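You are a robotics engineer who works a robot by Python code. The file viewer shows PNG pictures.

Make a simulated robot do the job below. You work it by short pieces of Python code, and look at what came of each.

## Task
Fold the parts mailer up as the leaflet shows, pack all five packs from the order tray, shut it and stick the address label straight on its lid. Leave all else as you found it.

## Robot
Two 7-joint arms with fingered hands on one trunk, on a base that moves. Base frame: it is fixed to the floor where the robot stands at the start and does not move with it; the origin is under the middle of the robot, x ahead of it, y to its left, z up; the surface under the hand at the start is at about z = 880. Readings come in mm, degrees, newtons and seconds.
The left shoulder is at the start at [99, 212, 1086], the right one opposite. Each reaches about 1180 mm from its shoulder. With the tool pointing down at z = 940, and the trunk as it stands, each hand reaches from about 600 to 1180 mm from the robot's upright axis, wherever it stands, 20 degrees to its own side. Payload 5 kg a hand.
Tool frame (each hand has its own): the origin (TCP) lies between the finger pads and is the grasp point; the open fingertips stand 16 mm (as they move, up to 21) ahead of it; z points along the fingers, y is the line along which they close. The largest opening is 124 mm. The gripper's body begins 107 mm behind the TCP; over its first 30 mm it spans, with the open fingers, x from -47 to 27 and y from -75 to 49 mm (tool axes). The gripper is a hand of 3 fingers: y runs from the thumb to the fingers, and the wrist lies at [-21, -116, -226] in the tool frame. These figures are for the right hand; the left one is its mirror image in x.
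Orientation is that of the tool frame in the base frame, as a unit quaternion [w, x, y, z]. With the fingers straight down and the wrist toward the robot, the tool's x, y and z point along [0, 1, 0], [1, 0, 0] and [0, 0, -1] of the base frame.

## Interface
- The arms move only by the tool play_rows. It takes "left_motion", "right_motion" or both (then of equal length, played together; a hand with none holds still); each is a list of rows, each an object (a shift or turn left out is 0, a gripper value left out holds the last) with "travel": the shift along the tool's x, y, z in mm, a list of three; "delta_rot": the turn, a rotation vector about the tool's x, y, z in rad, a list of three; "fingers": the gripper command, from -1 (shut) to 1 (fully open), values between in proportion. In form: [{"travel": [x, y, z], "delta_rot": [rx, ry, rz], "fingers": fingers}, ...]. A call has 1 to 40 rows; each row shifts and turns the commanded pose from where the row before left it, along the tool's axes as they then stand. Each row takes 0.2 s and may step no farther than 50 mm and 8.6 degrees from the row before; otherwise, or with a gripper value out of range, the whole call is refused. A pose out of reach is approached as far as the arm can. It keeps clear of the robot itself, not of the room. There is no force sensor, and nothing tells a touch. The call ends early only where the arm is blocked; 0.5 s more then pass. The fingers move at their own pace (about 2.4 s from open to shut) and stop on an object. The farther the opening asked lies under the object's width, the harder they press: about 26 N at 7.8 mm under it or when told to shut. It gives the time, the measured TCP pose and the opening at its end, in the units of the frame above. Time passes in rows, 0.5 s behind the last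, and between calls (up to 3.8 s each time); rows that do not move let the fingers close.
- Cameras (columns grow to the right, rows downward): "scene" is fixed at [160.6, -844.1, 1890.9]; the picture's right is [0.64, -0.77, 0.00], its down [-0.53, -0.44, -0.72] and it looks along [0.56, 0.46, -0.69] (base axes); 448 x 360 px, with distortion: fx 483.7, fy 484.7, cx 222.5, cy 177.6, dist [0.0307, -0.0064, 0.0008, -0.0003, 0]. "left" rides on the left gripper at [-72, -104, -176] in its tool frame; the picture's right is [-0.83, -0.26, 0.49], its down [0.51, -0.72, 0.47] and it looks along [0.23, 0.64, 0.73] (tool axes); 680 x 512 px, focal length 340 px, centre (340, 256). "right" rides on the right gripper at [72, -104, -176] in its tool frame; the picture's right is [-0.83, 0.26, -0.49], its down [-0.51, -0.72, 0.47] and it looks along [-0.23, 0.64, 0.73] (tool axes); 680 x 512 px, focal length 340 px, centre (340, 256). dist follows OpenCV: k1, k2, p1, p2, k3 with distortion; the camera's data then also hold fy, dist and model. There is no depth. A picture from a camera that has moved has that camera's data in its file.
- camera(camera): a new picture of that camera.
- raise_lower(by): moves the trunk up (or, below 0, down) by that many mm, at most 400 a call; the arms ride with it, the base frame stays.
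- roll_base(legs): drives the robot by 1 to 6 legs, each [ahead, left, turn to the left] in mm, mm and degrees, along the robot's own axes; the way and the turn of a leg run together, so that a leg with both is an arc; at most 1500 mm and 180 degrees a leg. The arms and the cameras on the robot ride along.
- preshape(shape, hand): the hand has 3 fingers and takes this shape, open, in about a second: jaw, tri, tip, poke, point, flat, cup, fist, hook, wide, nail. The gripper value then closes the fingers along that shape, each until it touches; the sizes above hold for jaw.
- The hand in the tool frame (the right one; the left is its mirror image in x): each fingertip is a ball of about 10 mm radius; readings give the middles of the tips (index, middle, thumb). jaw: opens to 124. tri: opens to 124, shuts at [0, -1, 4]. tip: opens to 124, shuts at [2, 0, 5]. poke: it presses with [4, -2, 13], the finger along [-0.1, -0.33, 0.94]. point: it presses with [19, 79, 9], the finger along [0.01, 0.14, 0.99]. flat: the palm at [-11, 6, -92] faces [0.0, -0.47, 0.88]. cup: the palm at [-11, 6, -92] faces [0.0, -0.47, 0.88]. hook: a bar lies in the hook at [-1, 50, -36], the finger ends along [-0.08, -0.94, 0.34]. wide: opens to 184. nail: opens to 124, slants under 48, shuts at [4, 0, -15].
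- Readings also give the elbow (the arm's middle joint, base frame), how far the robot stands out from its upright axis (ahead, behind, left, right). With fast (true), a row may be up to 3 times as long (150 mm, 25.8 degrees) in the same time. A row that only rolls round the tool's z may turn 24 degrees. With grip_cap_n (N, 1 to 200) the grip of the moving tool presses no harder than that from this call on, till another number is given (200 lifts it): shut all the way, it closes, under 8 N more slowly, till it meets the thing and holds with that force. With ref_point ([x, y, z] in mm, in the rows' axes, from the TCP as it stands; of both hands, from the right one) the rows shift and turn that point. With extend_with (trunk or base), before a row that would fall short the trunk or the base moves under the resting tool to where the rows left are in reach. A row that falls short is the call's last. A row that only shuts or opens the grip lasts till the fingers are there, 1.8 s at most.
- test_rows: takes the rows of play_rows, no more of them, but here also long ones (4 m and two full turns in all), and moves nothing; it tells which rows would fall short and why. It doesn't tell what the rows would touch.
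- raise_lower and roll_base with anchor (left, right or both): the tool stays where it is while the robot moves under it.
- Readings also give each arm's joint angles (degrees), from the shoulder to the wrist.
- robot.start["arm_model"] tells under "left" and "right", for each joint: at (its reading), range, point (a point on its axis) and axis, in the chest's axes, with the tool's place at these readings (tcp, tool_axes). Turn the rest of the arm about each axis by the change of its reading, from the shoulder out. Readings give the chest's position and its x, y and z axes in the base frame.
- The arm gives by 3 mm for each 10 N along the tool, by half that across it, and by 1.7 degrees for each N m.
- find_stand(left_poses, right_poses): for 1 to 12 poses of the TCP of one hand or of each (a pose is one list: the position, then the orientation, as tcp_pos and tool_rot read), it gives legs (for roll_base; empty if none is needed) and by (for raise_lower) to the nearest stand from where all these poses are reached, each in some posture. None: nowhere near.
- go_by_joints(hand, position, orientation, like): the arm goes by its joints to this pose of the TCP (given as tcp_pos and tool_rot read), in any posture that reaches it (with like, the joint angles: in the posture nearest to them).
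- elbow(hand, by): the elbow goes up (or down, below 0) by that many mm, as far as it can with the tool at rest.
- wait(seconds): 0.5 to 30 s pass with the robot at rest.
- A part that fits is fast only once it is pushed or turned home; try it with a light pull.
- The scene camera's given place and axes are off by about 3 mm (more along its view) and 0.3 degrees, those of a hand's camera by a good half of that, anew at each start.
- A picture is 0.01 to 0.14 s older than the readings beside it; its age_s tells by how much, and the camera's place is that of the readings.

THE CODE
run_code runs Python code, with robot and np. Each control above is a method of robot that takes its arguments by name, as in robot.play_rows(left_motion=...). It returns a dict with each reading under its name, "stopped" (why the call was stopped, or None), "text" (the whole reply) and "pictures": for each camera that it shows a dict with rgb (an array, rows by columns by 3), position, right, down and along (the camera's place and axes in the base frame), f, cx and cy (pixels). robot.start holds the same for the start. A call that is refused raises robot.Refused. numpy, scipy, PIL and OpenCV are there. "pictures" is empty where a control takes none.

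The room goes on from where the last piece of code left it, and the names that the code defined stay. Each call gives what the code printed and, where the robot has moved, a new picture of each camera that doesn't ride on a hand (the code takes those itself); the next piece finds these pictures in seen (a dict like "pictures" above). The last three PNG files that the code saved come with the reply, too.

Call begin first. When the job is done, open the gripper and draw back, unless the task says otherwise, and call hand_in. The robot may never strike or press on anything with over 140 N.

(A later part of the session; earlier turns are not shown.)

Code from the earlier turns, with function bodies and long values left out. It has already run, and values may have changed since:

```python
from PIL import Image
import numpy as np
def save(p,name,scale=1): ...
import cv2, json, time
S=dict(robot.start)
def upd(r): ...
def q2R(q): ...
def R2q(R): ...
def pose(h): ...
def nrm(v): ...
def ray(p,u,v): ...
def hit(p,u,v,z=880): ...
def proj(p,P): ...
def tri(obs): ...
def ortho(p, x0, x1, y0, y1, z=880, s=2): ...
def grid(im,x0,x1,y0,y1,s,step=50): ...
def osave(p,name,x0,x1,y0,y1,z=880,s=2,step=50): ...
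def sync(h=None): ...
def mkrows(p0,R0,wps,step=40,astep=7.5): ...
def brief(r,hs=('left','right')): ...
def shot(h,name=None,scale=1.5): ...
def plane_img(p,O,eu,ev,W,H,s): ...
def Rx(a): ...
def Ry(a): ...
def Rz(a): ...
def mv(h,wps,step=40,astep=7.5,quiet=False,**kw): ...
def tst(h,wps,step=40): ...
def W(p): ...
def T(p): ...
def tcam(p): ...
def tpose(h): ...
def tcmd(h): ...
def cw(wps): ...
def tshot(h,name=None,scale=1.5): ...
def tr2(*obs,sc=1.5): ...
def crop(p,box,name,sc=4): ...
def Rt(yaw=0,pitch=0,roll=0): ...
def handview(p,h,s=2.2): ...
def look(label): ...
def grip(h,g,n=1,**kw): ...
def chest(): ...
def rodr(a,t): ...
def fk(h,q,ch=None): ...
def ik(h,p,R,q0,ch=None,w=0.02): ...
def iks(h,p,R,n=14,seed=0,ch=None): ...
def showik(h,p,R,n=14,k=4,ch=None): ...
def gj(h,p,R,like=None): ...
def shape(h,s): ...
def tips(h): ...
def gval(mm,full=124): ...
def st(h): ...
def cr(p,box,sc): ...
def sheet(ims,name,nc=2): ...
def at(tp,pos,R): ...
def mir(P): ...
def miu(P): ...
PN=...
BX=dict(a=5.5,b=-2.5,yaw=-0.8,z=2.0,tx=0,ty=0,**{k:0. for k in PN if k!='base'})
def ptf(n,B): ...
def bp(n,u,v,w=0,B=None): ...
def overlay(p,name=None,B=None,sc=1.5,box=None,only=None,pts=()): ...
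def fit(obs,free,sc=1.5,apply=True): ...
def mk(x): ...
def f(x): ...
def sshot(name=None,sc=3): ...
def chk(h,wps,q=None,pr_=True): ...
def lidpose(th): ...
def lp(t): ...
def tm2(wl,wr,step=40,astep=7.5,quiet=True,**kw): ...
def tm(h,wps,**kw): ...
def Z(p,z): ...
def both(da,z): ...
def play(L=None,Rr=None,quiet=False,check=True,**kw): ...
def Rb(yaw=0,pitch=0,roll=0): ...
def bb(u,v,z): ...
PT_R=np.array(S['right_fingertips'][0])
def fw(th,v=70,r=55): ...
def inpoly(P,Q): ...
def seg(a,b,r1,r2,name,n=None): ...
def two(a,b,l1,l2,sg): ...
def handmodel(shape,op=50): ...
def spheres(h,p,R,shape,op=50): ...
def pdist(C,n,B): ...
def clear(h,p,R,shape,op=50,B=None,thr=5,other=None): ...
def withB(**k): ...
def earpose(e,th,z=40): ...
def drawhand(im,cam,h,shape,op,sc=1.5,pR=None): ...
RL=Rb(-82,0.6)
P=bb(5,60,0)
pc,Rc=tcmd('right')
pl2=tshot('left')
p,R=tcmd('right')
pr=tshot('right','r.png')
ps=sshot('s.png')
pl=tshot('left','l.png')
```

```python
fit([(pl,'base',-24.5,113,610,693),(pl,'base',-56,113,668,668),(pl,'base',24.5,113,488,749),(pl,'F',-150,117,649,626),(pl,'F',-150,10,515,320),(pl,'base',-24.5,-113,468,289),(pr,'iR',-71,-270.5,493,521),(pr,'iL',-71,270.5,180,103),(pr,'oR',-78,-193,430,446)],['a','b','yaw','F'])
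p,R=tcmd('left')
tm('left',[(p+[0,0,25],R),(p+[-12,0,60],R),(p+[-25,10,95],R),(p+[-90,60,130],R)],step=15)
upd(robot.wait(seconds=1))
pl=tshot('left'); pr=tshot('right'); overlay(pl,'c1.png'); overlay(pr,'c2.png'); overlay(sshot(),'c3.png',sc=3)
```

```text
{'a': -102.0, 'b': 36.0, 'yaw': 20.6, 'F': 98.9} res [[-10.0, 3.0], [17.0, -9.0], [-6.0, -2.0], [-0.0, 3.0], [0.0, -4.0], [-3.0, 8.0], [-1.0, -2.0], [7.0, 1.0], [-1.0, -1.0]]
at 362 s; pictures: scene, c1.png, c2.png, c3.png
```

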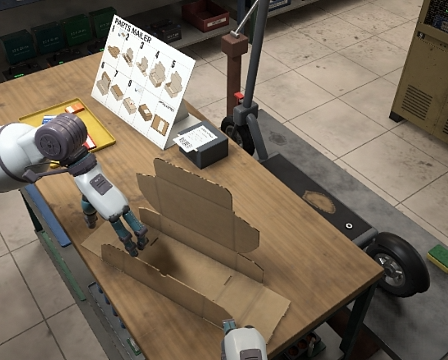

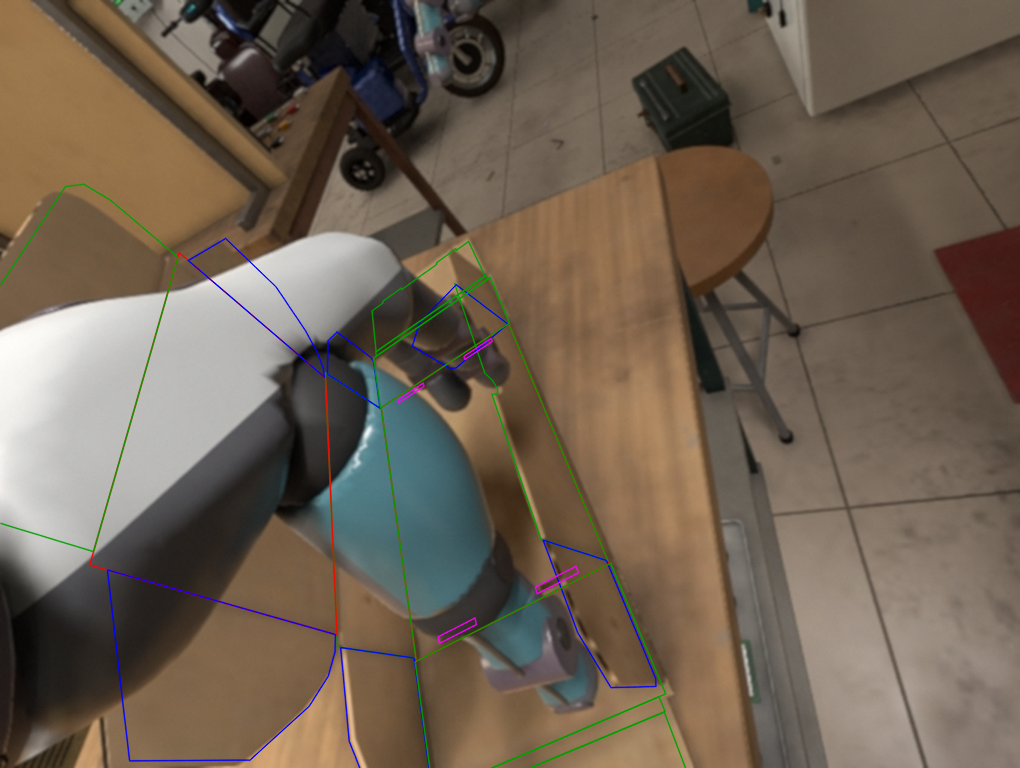

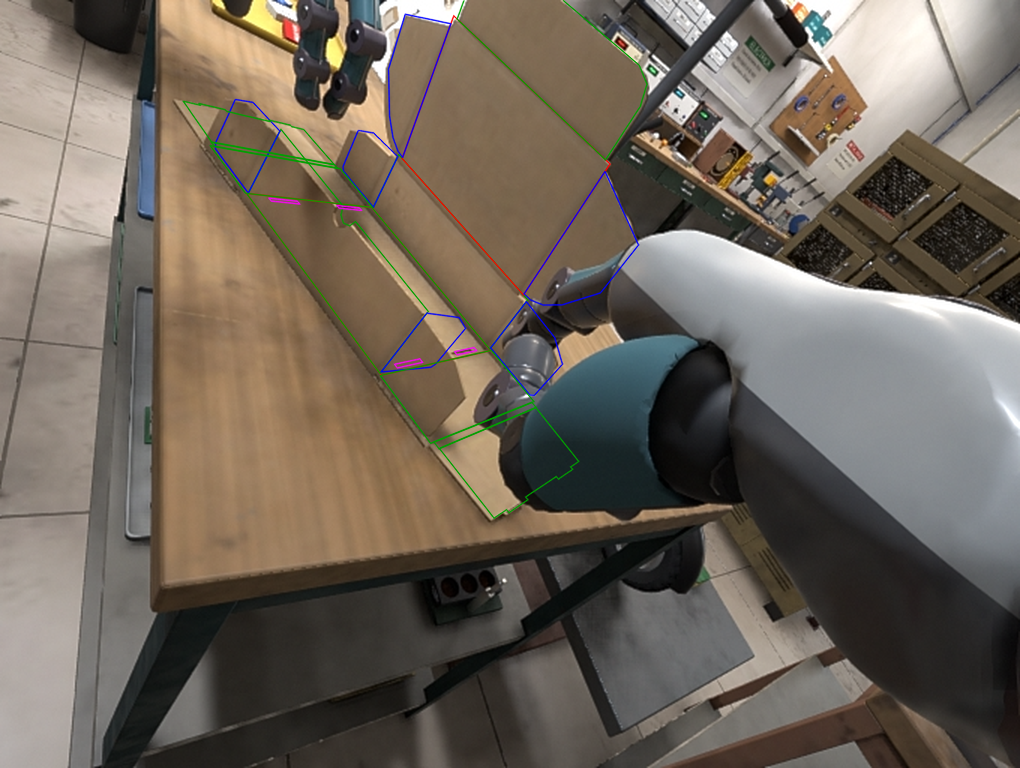

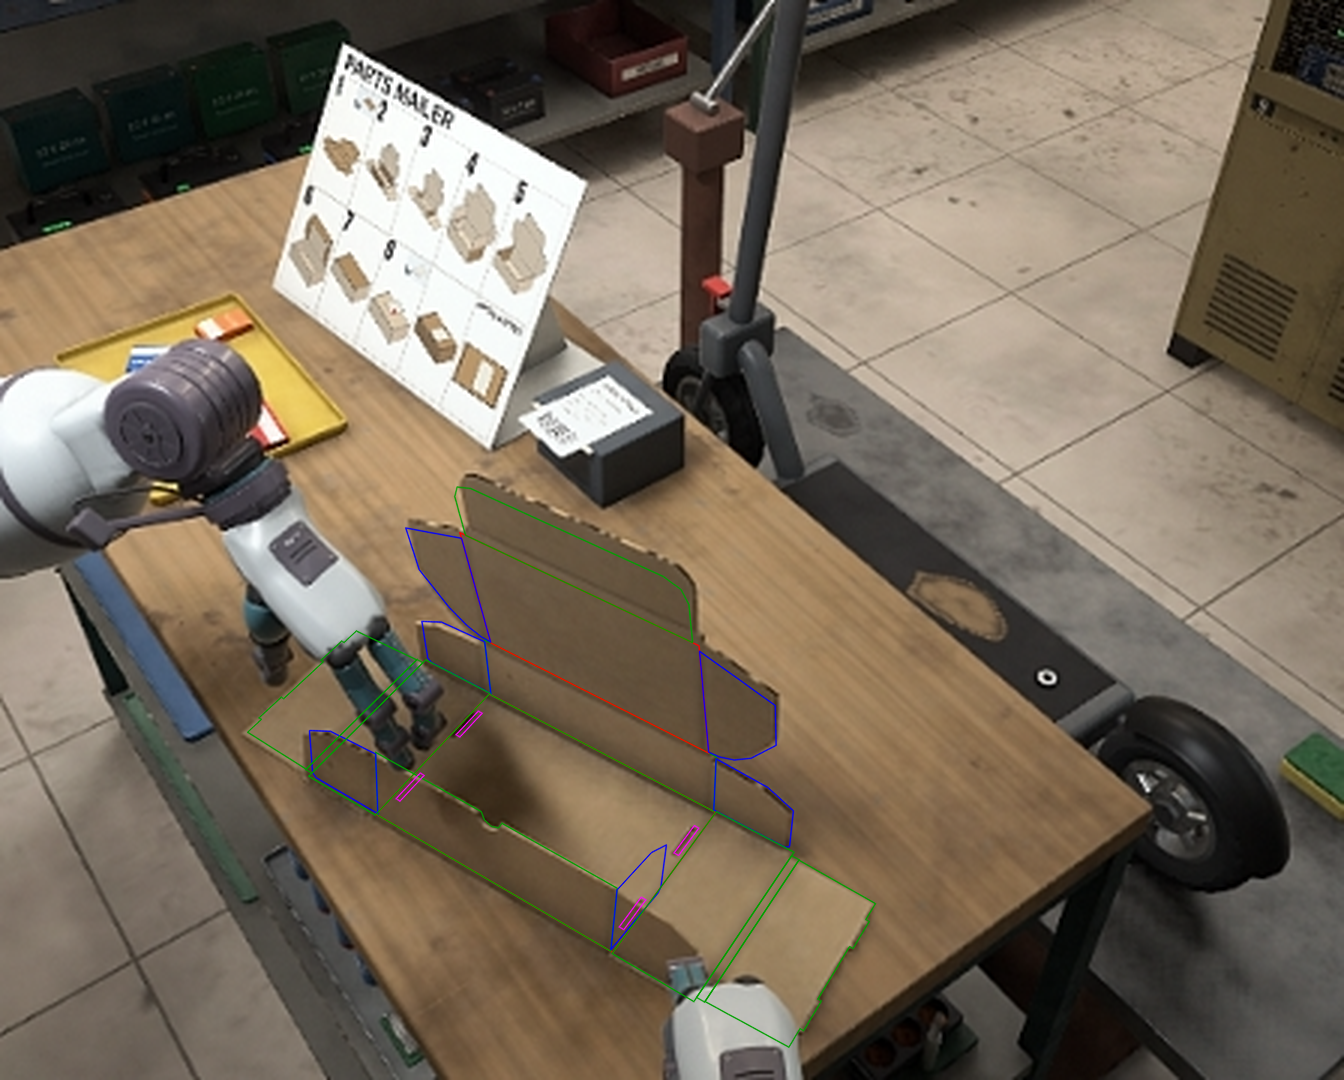

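```python
BX.update(eFR=0,lid=6,a=-103,b=37)
def gripF(F,v=40,r=50,B=None):
    B=dict(B or BX); B['F']=F
    R=Rz(B['yaw'])@Rt(0,90-F); return at([0,0,3],bp('F',-77-r,v,-1.4,B),R),R
grip('left',gval(40),2)
p,R=gripF(99)
tm('left',[(p+[0,30,90],Rb(-30,0)),(p+R@[0,0,-60],R)]); st('left'); print(S['left_joint angles'])
print(clear('left',p,R,'jaw',40))
pl=tshot('left'); pr=tshot('right'); overlay(pl,'c1.png'); overlay(pr,'c2.png')
```

```text
left tcp [-174.19   53.56  115.3 ] err [-0.31  0.42  1.47] rot err [-0.1  -0.18  0.16] open 41.1 tips [[-143.7, 55.8, 105.9], [-152.5, 77.7, 105.6], [-203.7, 43.5, 116.7]] elb [-453.  399.  166.]
[90.7, 26.6, -54.1, 103.8, 39.5, -111.1, 73.6]
at 367 s; pictures: scene, c1.png, c2.png
```

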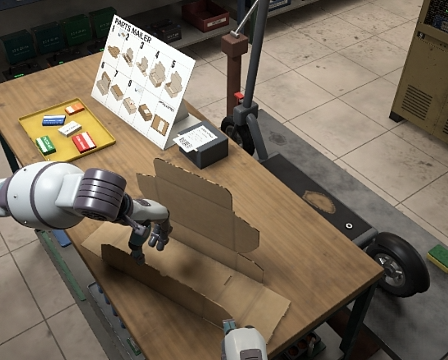

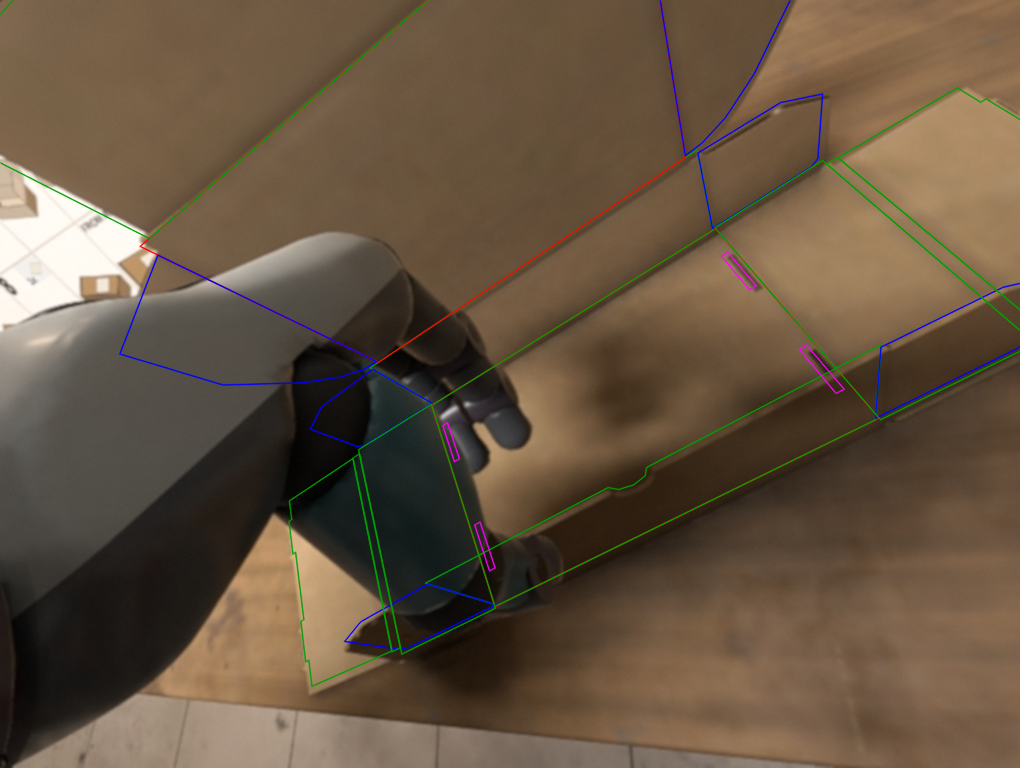

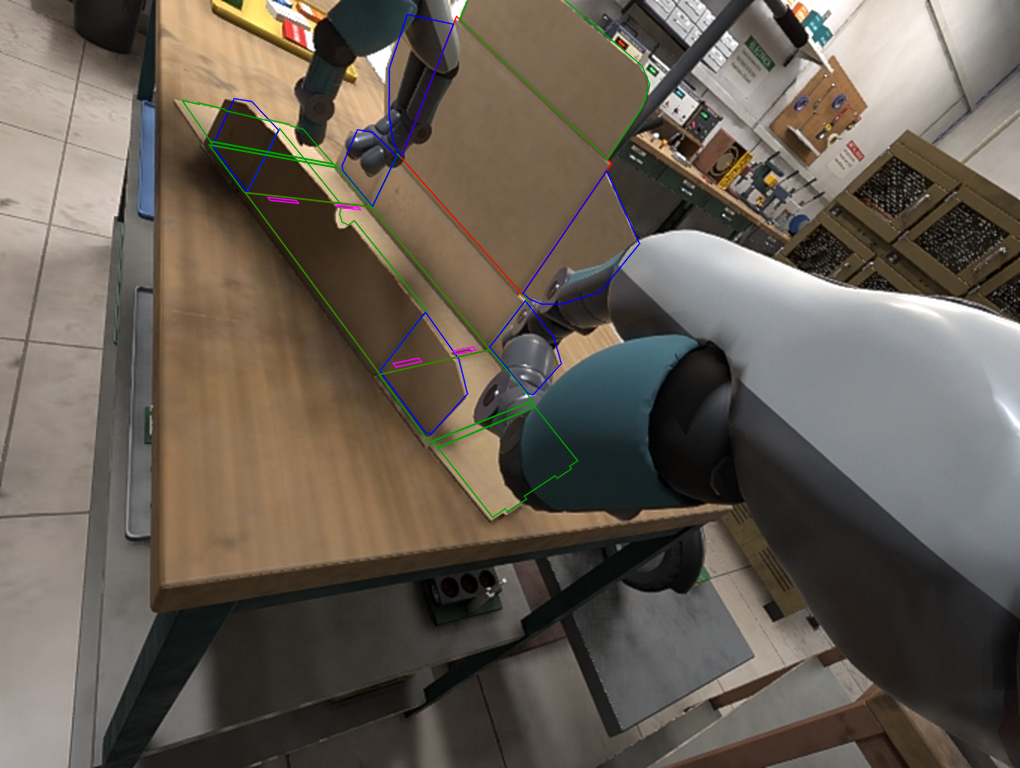

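```python
p,R=gripF(99)
tm('left',[(p,R)],step=15)
grip('left',-1,4,grip_cap_n=12); st('left')
tm('right',[([-250,-380,170],Rt(50,15))])
B1=withB(a=-130,b=-12,yaw=0)
wps=[]
for s in np.linspace(0.1,1,10):
    B=withB(**{k:BX[k]+(B1[k]-BX[k])*s for k in('a','b','yaw')}); wps.append(gripF(99-9*s,B=B))
tm('left',wps,step=8); st('left')
BX.update(a=-130,b=-12,yaw=0,F=92)
pl=tshot('left'); pr=tshot('right'); overlay(pl,'c1.png'); overlay(pr,'c2.png')
```

```text
left tcp [-182.89   50.38   56.8 ] err [-0.22  0.53  2.23] rot err [-0.17 -0.28  0.01] open 0.2 tips [[-175.9, 44.3, 50.9], [-183.9, 67.1, 50.5], [-195.0, 45.9, 56.0]] elb [-459.  423.  178.]
left tcp [-207.95   28.12   57.  ] err [0.45 0.12 2.  ] rot err [ 0.04 -0.32  0.48] open 0.2 tips [[-201.6, 19.7, 51.9], [-203.6, 44.2, 52.9], [-220.5, 28.1, 54.1]] elb [-476.  452.  179.]
at 375 s; pictures: scene, c1.png, c2.png
```

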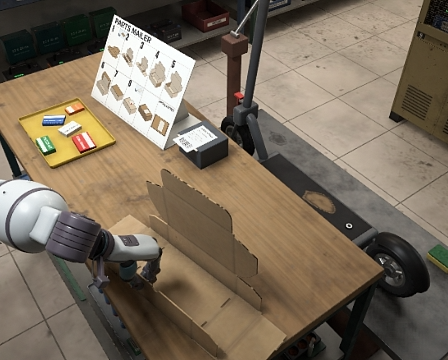

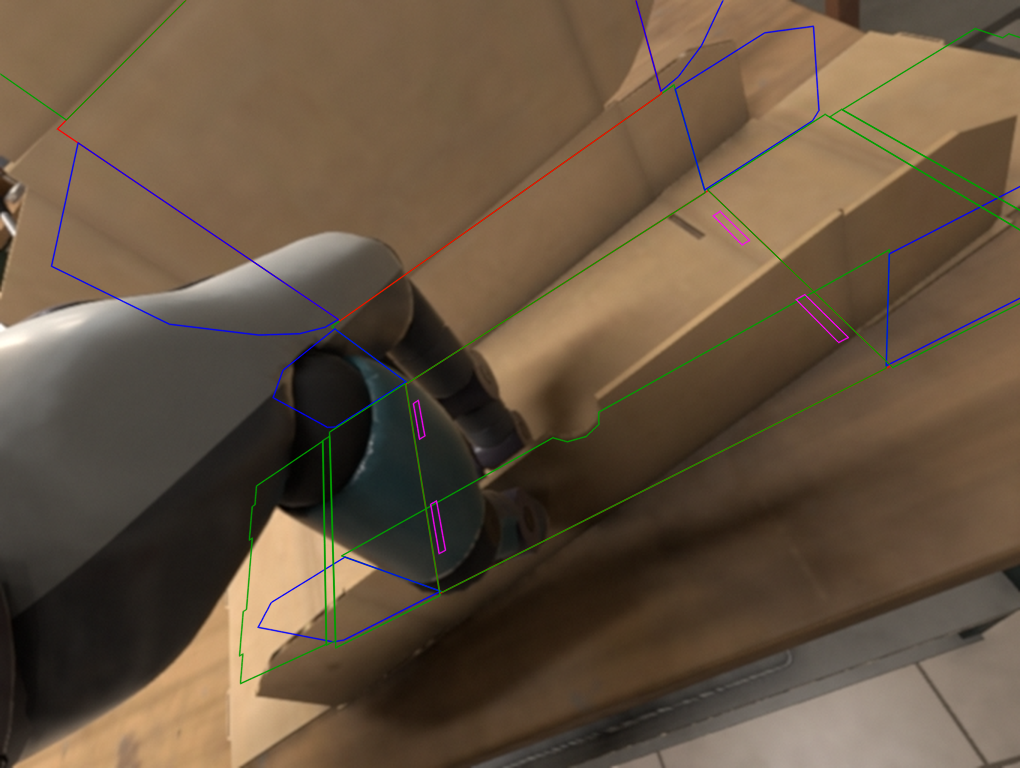

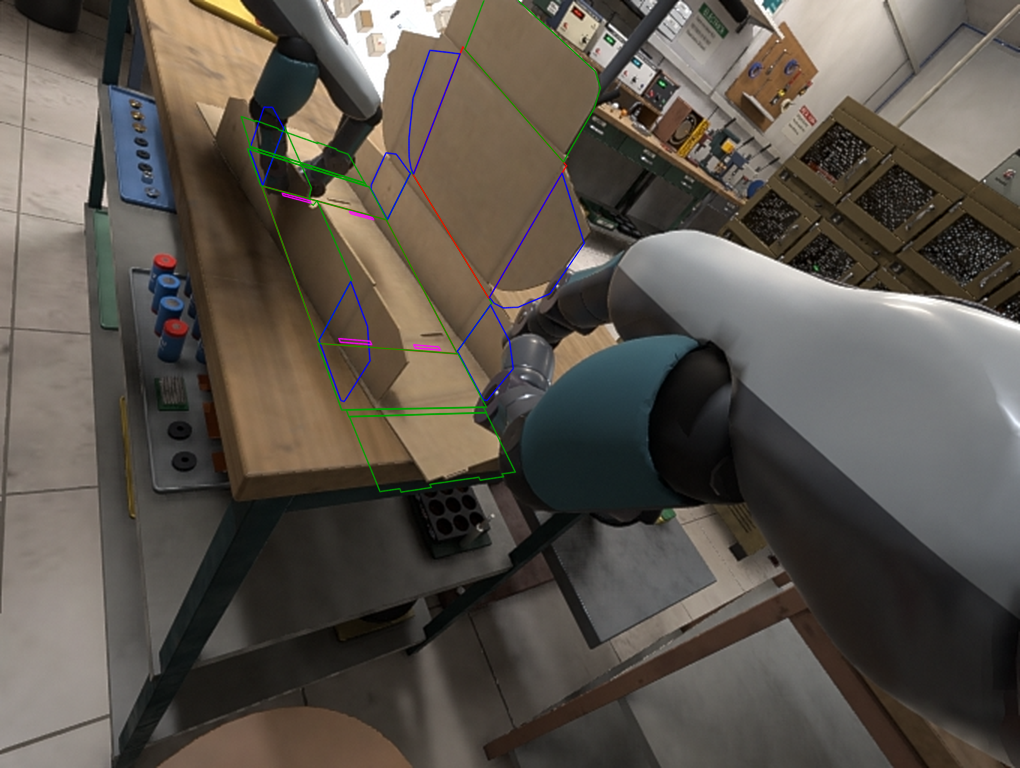

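```python
fit([(pl,'base',56,-113,670,216),(pl,'base',24.5,-113,703,237),(pl,'F',-150,-117,839,209),(pl,'F',-150,-10,596,396),(pl,'iR',71,-270.5,869,31),(pr,'iR',-71,-270.5,428,481),(pr,'iL',-71,270.5,197,102),(pr,'base',56,-113,442,335),(pr,'base',24.5,-113,422,335)],['a','b','yaw','F'])
overlay(pl,'c1.png'); overlay(pr,'c2.png'); print(S['left_fingertips'])
```

```text
{'a': -131.0, 'b': -2.5, 'yaw': 9.9, 'F': 96.1} res [[1.0, 2.0], [1.0, 3.0], [-0.0, 0.0], [1.0, -1.0], [-0.0, 5.0], [2.0, 1.0], [2.0, 2.0], [3.0, 0.0], [1.0, 2.0]]
[[-8.5, 6.2, 5.1], [16.0, 4.5, 4.1], [0.1, -12.6, 2.8]]
at 375 s; pictures: c1.png, c2.png
```

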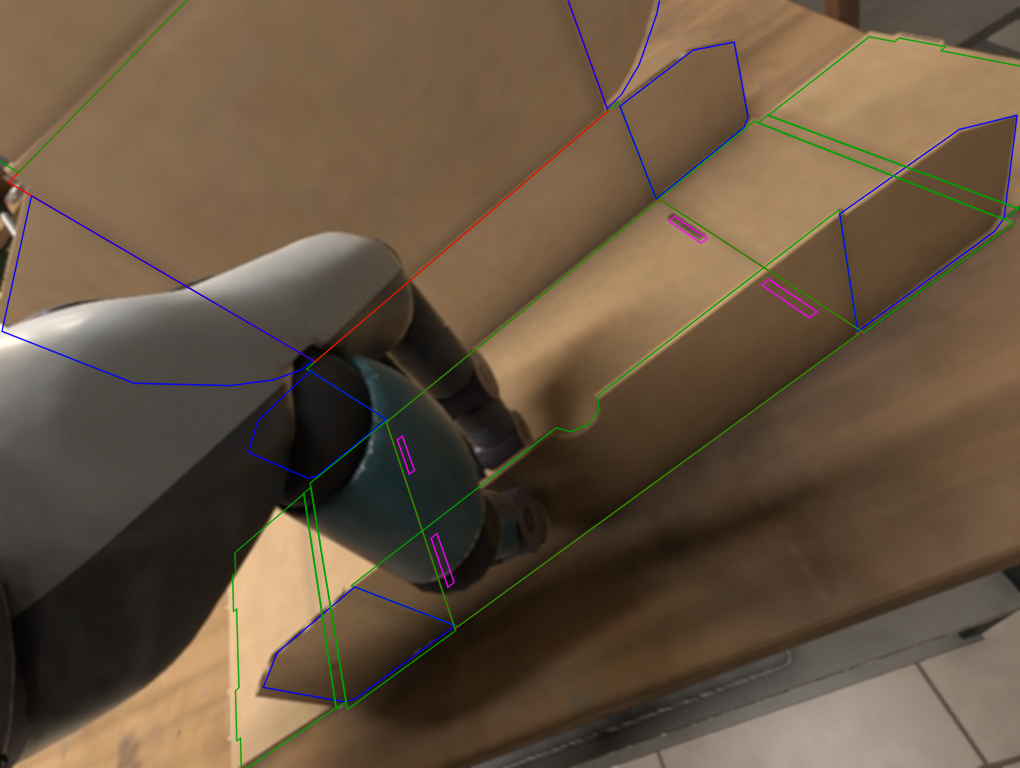

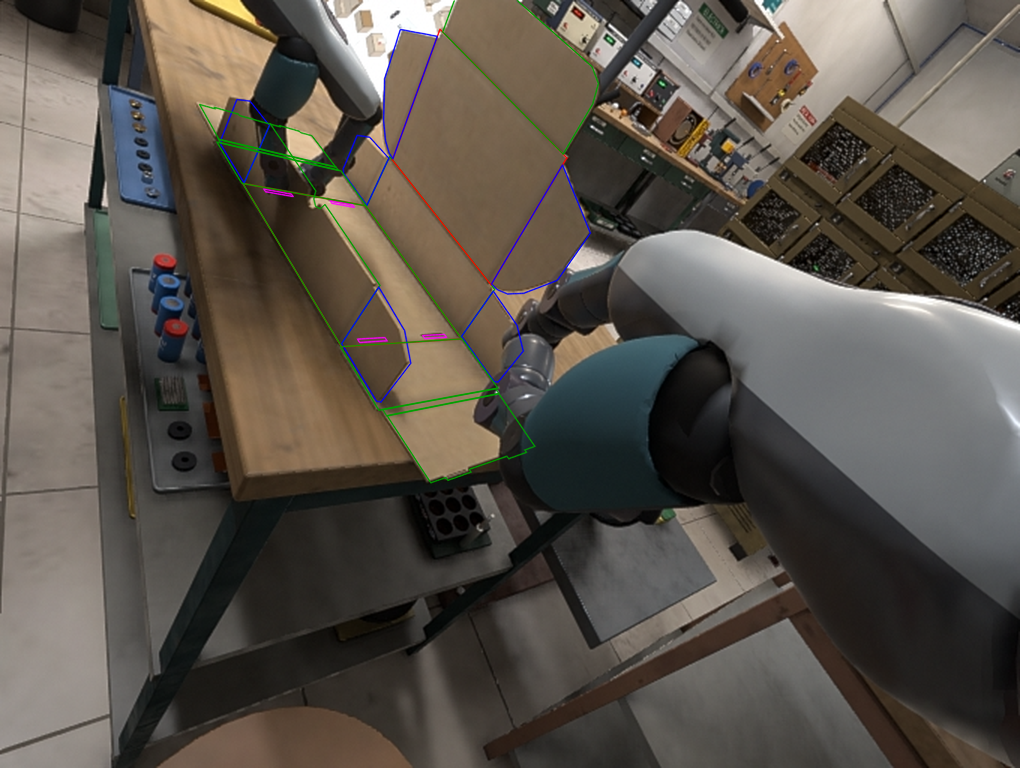

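```python
grip('left',-1,3,grip_cap_n=26); st('left')
wps=[gripF(90,B=withB(a=-130+0,b=-12,yaw=y)) for y in(-2,-4,-6,-8)]
p0=tcmd('left')[0]
tm('left',[(p0+[0,-1.5*i,0],w[1]) for i,w in enumerate(wps)],step=8); st('left')
pl=tshot('left'); pr=tshot('right'); BX.update(a=-130,b=-14,yaw=0,F=95); overlay(pl,'c1.png'); overlay(pr,'c2.png')
```

```text
left tcp [-208.12   27.97   56.5 ] err [ 0.28 -0.03  1.5 ] rot err [ 0.04 -0.32  0.48] open 0.2 tips [[-201.9, 21.1, 51.6], [-203.7, 44.0, 52.4], [-220.5, 28.0, 52.9]] elb [-476.  452.  179.]
left tcp [-209.81   24.28   56.7 ] err [-1.41  0.78  1.7 ] rot err [-0.08 -0.08  0.11] open 0.2 tips [[-206.4, 13.2, 51.5], [-202.3, 39.2, 52.8], [-222.1, 26.1, 53.2]] elb [-486.  459.  181.]
at 377 s; pictures: scene, c1.png, c2.png
```

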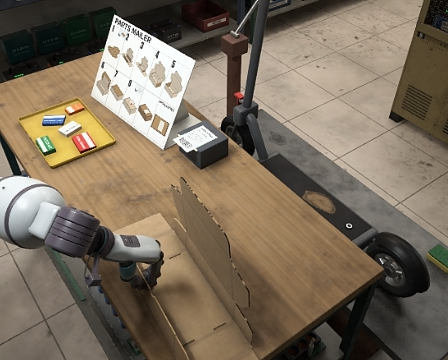

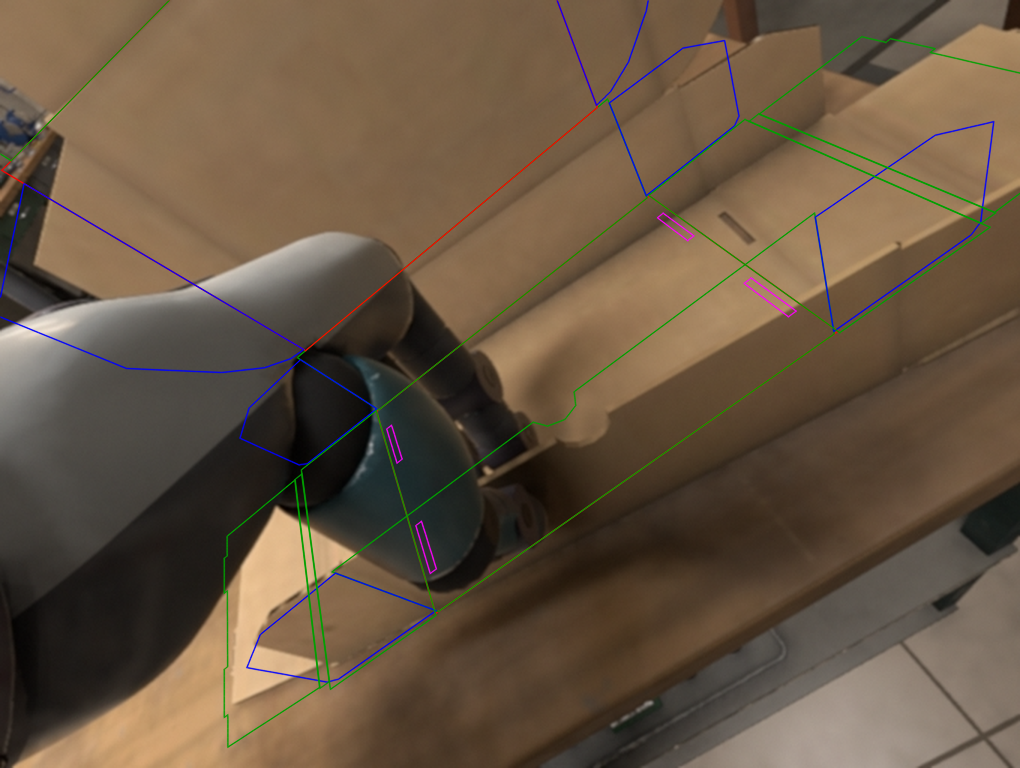

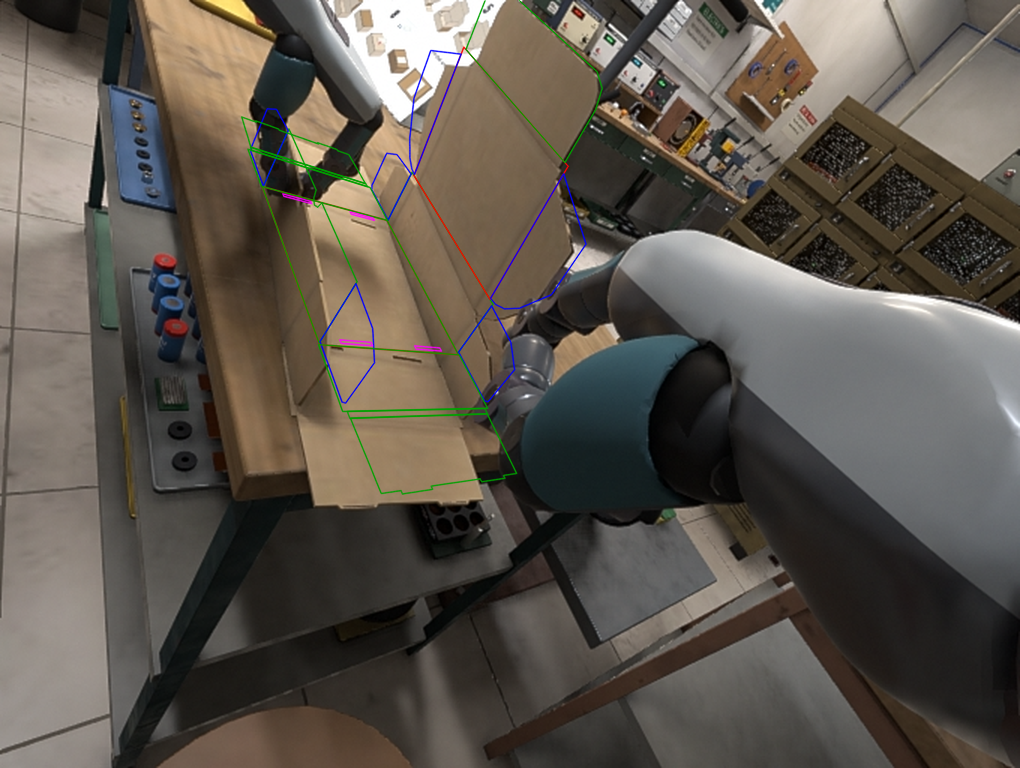

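```python
p0=tcmd('left')[0]
tm('left',[(p0+[0,0,0],Rt(y,0)) for y in(-5,-2,1)],step=8); st('left')
pl=tshot('left'); pr=tshot('right'); BX.update(a=-132,b=-16,yaw=0,F=95); overlay(pl,'c1.png'); overlay(pr,'c2.png')
```

```text
left tcp [-209.64   24.84   56.7 ] err [-1.24  1.34  1.7 ] rot err [ 0.11 -0.23  0.12] open 0.2 tips [[-205.3, 19.7, 51.2], [-202.8, 40.3, 51.7], [-221.4, 26.1, 53.9]] elb [-478.  446.  176.]
at 378 s; pictures: scene, c1.png, c2.png
```

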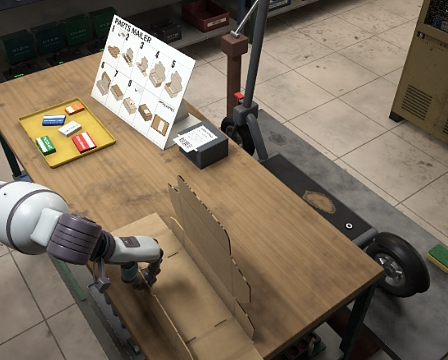

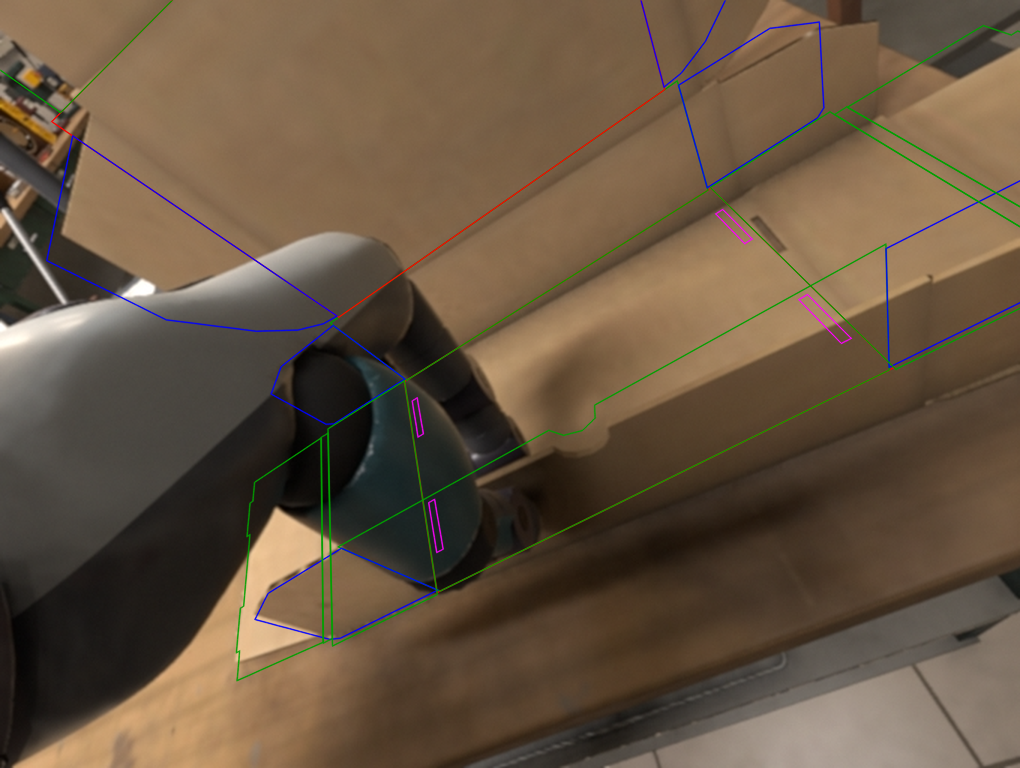

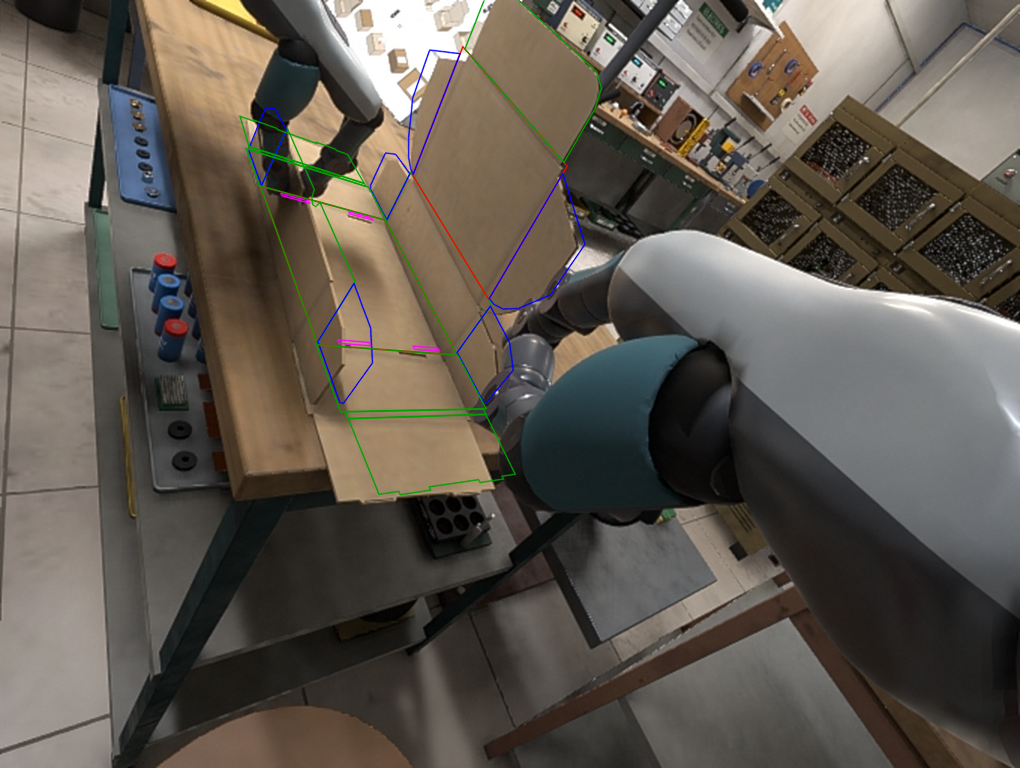

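```python
p0=tcmd('left')[0]
tm('left',[(p0+[4*i+4,0,0],Rt(y,0)) for i,y in enumerate((2.5,4,5))],step=8)
grip('left',gval(36),3); st('left')
pl=tshot('left','l.png'); pr=tshot('right','r.png')
```

```text
left tcp [-196.48   23.94   56.6 ] err [-0.08  0.44  1.6 ] rot err [ 0.25 -0.04  0.27] open 35.3 tips [[-169.1, 18.6, 52.1], [-170.7, 42.3, 52.0], [-225.7, 21.8, 52.1]] elb [-470.  434.  176.]
at 381 s; pictures: scene, l.png, r.png
```

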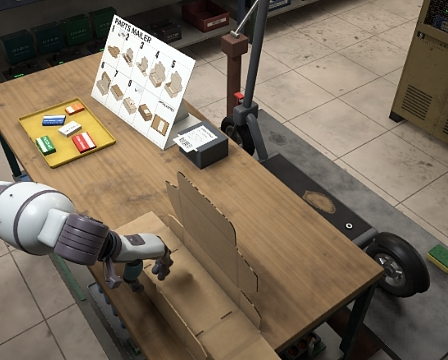

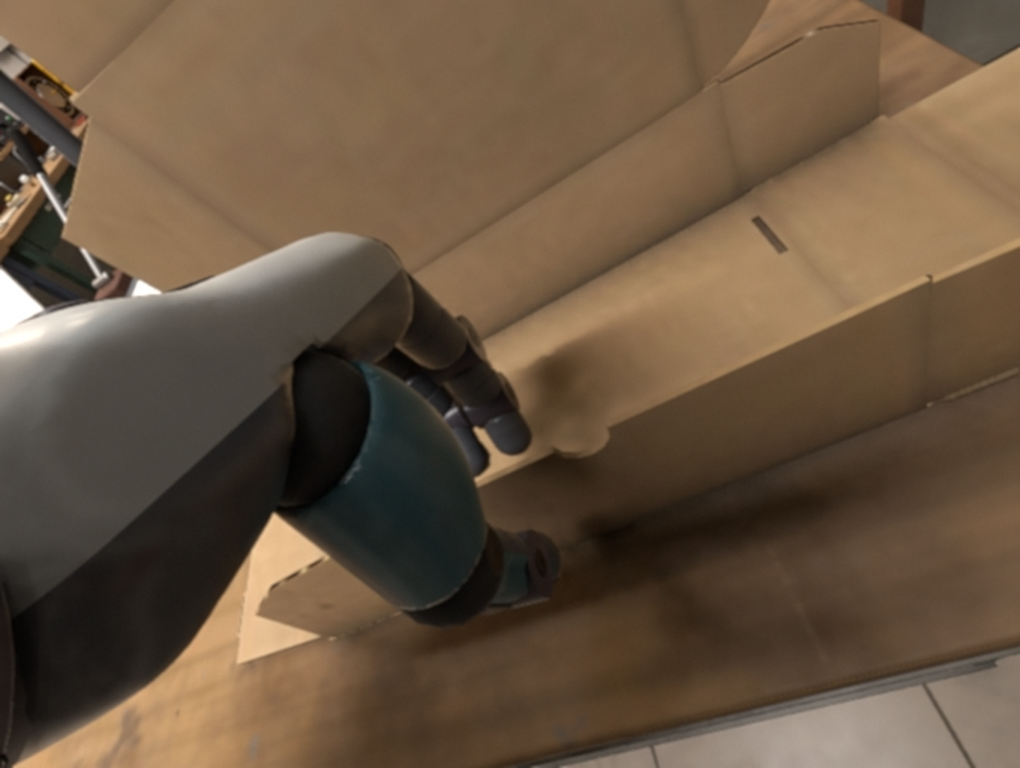

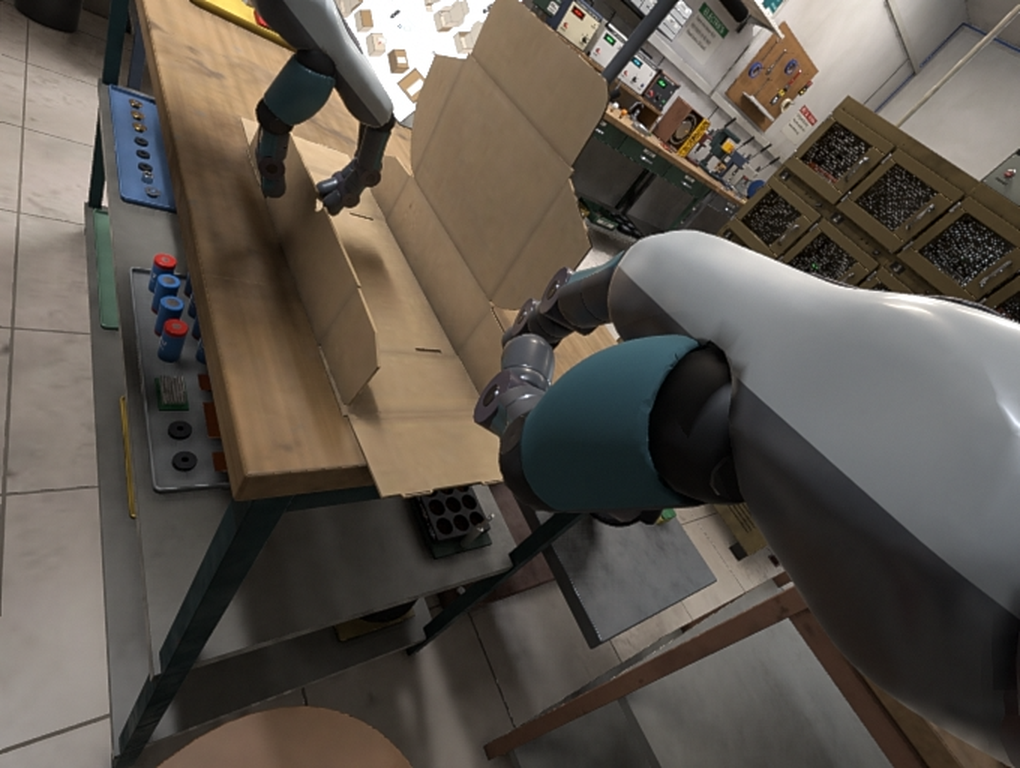

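```python
fit([(pl,'base',56,-113,756,218),(pl,'base',24.5,-113,784,251),(pl,'F',-150,-117,928,276),(pl,'F',-150,-10,605,421),(pl,'iL',-71,270.5,238,662),(pl,'eBR',132,-189,876,22),(pr,'iR',-71,-270.5,382,496),(pr,'iL',-71,270.5,241,118),(pr,'base',56,-113,441,351),(pr,'base',24.5,-113,416,349),(pr,'F',-150,-117,361,286)],['a','b','yaw','F','B'])
p,R=gripF(BX['F'],v=-42)
tm('left',[(p+[0,80,0],R),(p,R)],step=15)
grip('left',-1,4,grip_cap_n=26); st('left')
p,R=gripF(BX['F'],v=-42)
tm('left',[(p+[0,0,-6],R,None,3)]); st('left')
p,R=gripF(85,v=-42)
tm('left',[(p+[0,0,-6.5],R,None,5)]); st('left')
BX['F']=87
pl=tshot('left'); pr=tshot('right'); overlay(pl,'c1.png'); overlay(pr,'c2.png')
```

```text
{'a': -128.0, 'b': -17.0, 'yaw': -0.1, 'F': 97.7, 'B': 88.2} res [[-1.0, 2.0], [-0.0, 3.0], [-1.0, -1.0], [-0.0, 2.0], [4.0, 1.0], [1.0, -3.0], [1.0, -1.0], [3.0, -0.0], [1.0, -0.0], [1.0, -0.0], [2.0, -2.0]]
left tcp [-198.56  -58.96   55.9 ] err [ 0.86 -0.11  1.19] rot err [-0.  -0.5  0.4] open 0.0 tips [[-192.7, -64.9, 51.0], [-190.6, -44.0, 50.4], [-208.5, -58.5, 54.2]] elb [-436.  361.  179.]
left tcp [-198.35  -57.68   53.6 ] err [1.07 1.17 4.89] rot err [-0.03 -0.34  0.33] open 0.0 tips [[-192.5, -63.7, 48.7], [-190.3, -42.8, 48.1], [-208.2, -57.2, 51.9]] elb [-439.  363.  173.]
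left tcp [-210.58  -57.69   54.1 ] err [0.56 1.13 5.92] rot err [-0.38 -0.1  -0.01] open 0.0 tips [[-203.9, -63.7, 50.6], [-201.5, -42.8, 50.4], [-219.9, -57.2, 50.4]] elb [-449.  383.  169.]
at 387 s; pictures: scene, c1.png, c2.png
```

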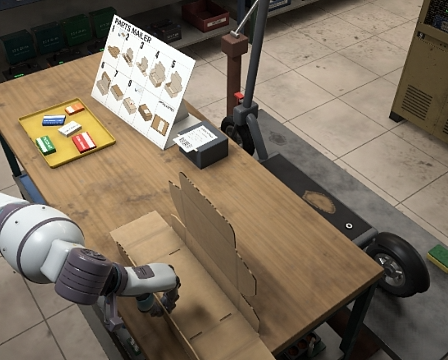

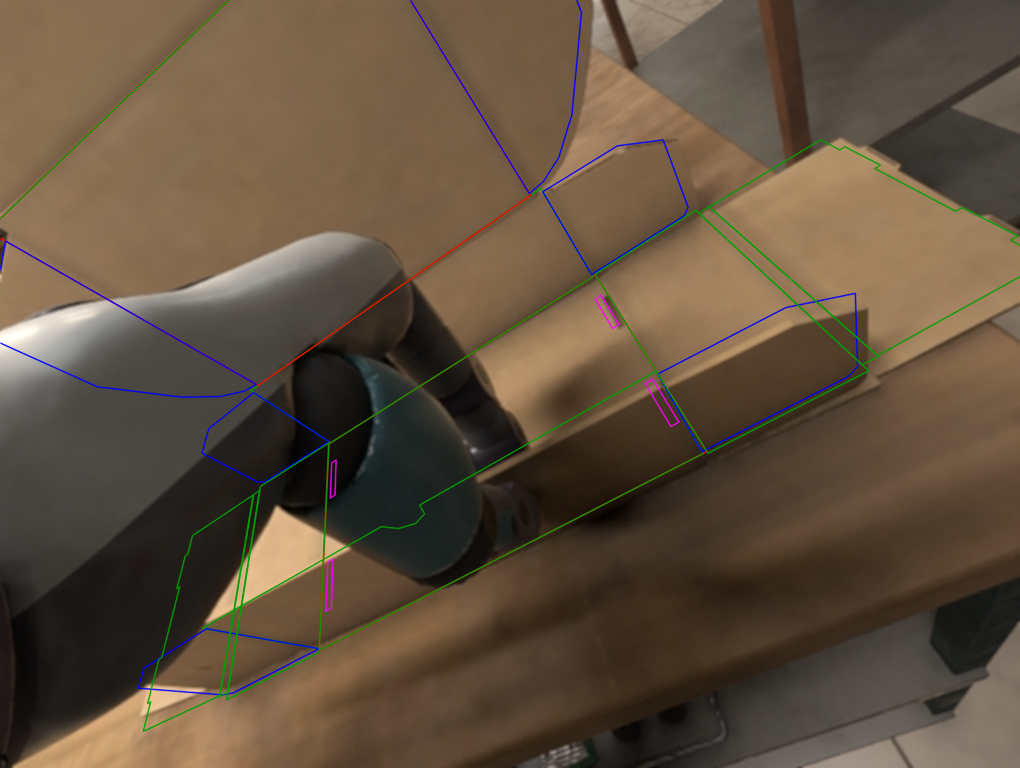

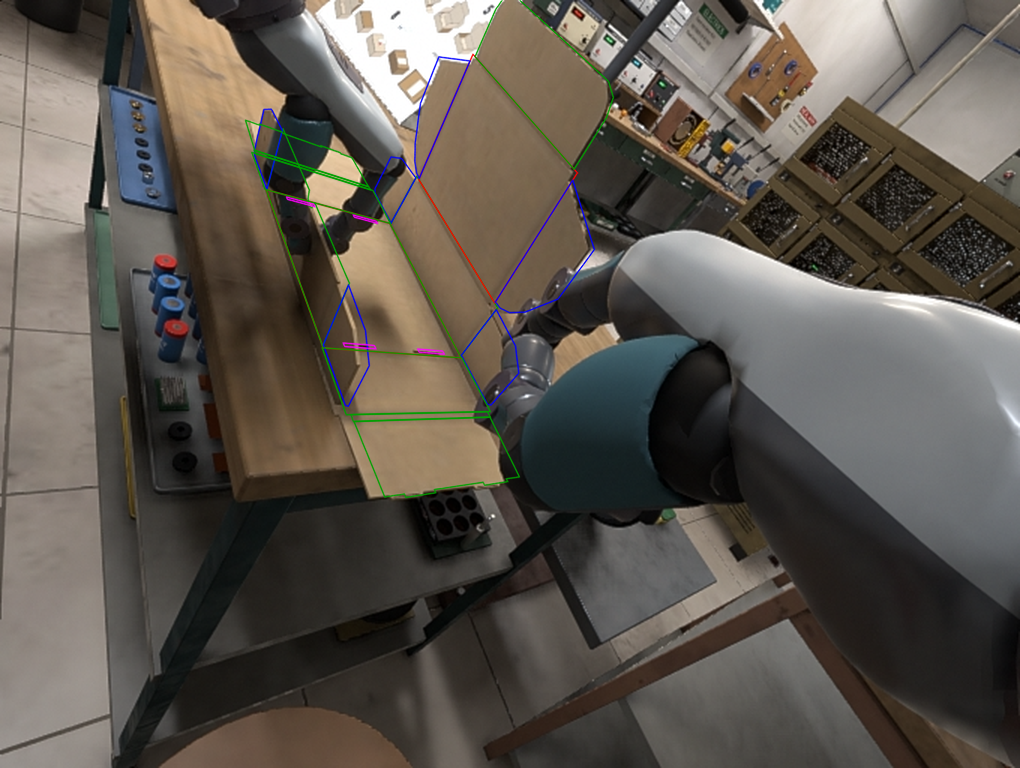

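```python
fit([(pl,'base',56,-113,605,297),(pl,'base',24.5,-113,624,329),(pl,'iR',71,-270.5,839,137),(pl,'oR',-78,-193,880,384),(pl,'eFR',-132,-189,865,308),(pl,'eFR',-145,-165,790,319),(pl,'iL',-71,270.5,139,715),(pr,'iR',-71,-270.5,368,498),(pr,'oR',-78,-193,336,414)],['a','b','yaw','F'])
LH=lambda op=2,sh='jaw':('left',*tpose('left'),sh,op)
def earpose(e,th,z=24,r=52):
    front=e[1]=='F'; s=1 if e[2]=='L' else -1
    B=withB(**{e:th}); P=bp(e,(-1 if front else 1)*(77+z-2),s*(117+r),-13,B)
    yaw=np.interp(th,[0,135],[40,88]) if front else np.interp(th,[0,60,135],[95,88,75])
    pitch=8 if front else np.interp(th,[0,135],[20,12])
    R=Rb(-s*yaw,pitch); tp=PT_R*[-s,1,1]
    return at(tp,P,R),R
for th in(-15,0,30,60,90,115,138):
    p,R=earpose('eFR',th); B=withB(eFR=max(0,th))
    print(th,np.round(p),clear('right',p,R,'point',B=B,other=LH()),'|',clear(*LH()[:3],'jaw',2,B=B))
p,R=earpose('eFR',-20)
tm('right',[(p+[-25,-25,50],R),(p,R)]); st('right')
tm('right',[earpose('eFR',t) for t in range(-10,51,10)]); st('right')
BX['eFR']=50; overlay(tshot('left'),'c1.png')
```

```text
{'a': -129.2, 'b': -18.6, 'yaw': -2.2, 'F': 88.2} res [[1.0, 2.0], [-2.0, 0.0], [1.0, 5.0], [-1.0, 1.0], [-0.0, -2.0], [1.0, 0.0], [7.0, 1.0], [2.0, -1.0], [-0.0, -1.0]]
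-15 [-293. -243.    8.]  | iT-F:0 m3-F:5 mT-F:-1 t3-F:3 tT-F:0
0 [-280. -249.    9.] i3-eFR:5 iT-eFR:1 | iT-F:0 m3-F:5 mT-F:-1 t3-F:3 tT-F:0
30 [-240. -258.   10.] iT-eFR:2 | iT-F:0 m3-F:5 mT-F:-1 t3-F:3 tT-F:0
60 [-201. -251.   10.] iT-eFR:2 | iT-F:0 m3-F:5 mT-F:-1 t3-F:3 tT-F:0
90 [-171. -231.   11.] iT-eFR:1 | iT-F:0 m3-F:5 mT-F:-1 t3-F:3 tT-F:0
115 [-157. -209.   11.] iT-eFR:1 | iT-F:0 m3-F:5 mT-F:-1 t3-F:3 tT-F:0
138 [-154. -188.   11.] iT-eFR:1 | iT-F:0 m3-F:5 mT-F:-1 t3-F:3 tT-F:0
right tcp [-297.36 -240.46    6.3 ] err [-0.34  0.12 -2.05] rot err [-0.01 -0.15  0.1 ] open 119.0 tips [[-248.5, -179.2, 16.8], [-304.5, -262.2, 74.4], [-286.3, -202.8, 43.3]] elb [-728. -646.  208.]
right tcp [-213.39 -255.75   10.4 ] err [-0.2  -0.43  0.14] rot err [0.15 0.09 0.36] open 119.0 tips [[-186.1, -182.2, 21.7], [-213.2, -278.8, 78.5], [-214.4, -216.5, 47.5]] elb [-658. -615.  186.]
at 391 s; pictures: scene, c1.png
```

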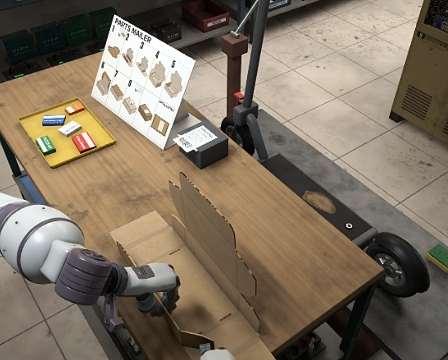

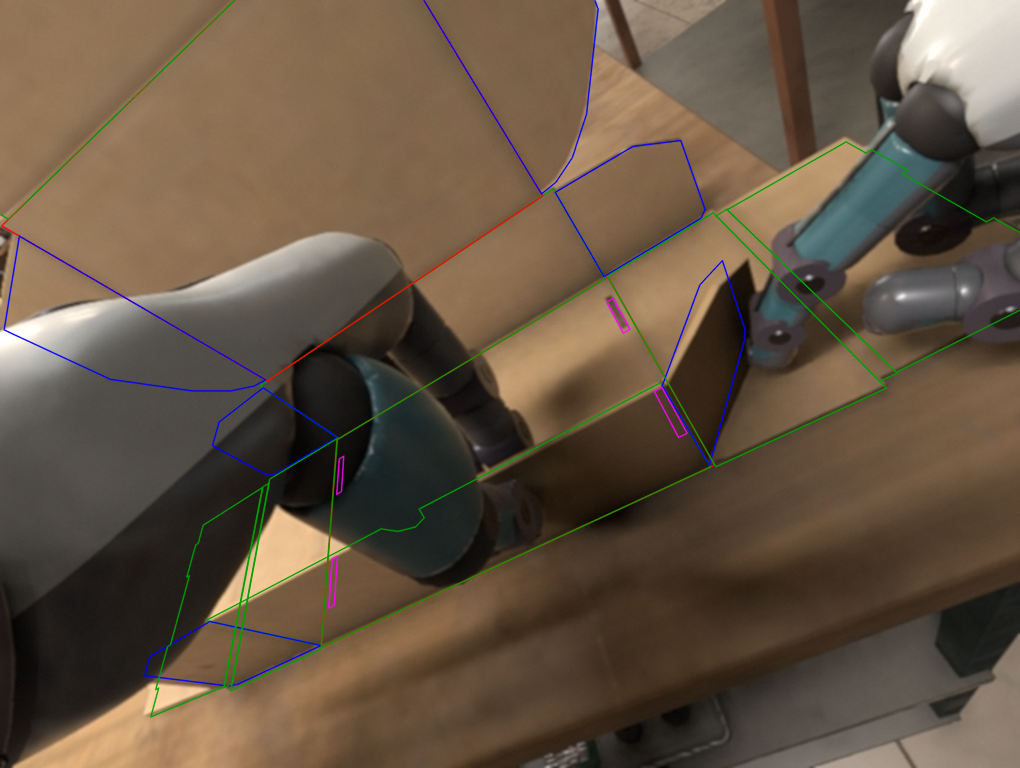

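```python
tm('right',[earpose('eFR',t) for t in list(range(60,141,10))+[143,143]]); st('right')
BX['eFR']=137; pl=tshot('left'); overlay(pl,'c1.png')
tm('right',[earpose('eFR',t) for t in range(133,62,-10)])
BX['eFR']=90; pl2=tshot('left'); overlay(pl2,'c2.png')
```

```text
right tcp [-156.16 -184.88   11.4 ] err [ 0.15 -0.96  0.82] rot err [-0.11  0.06  0.02] open 119.0 tips [[-169.2, -107.5, 22.4], [-144.6, -204.5, 79.6], [-176.6, -151.2, 48.4]] elb [-545. -516.  165.]
at 395 s; pictures: scene, c1.png, c2.png
```

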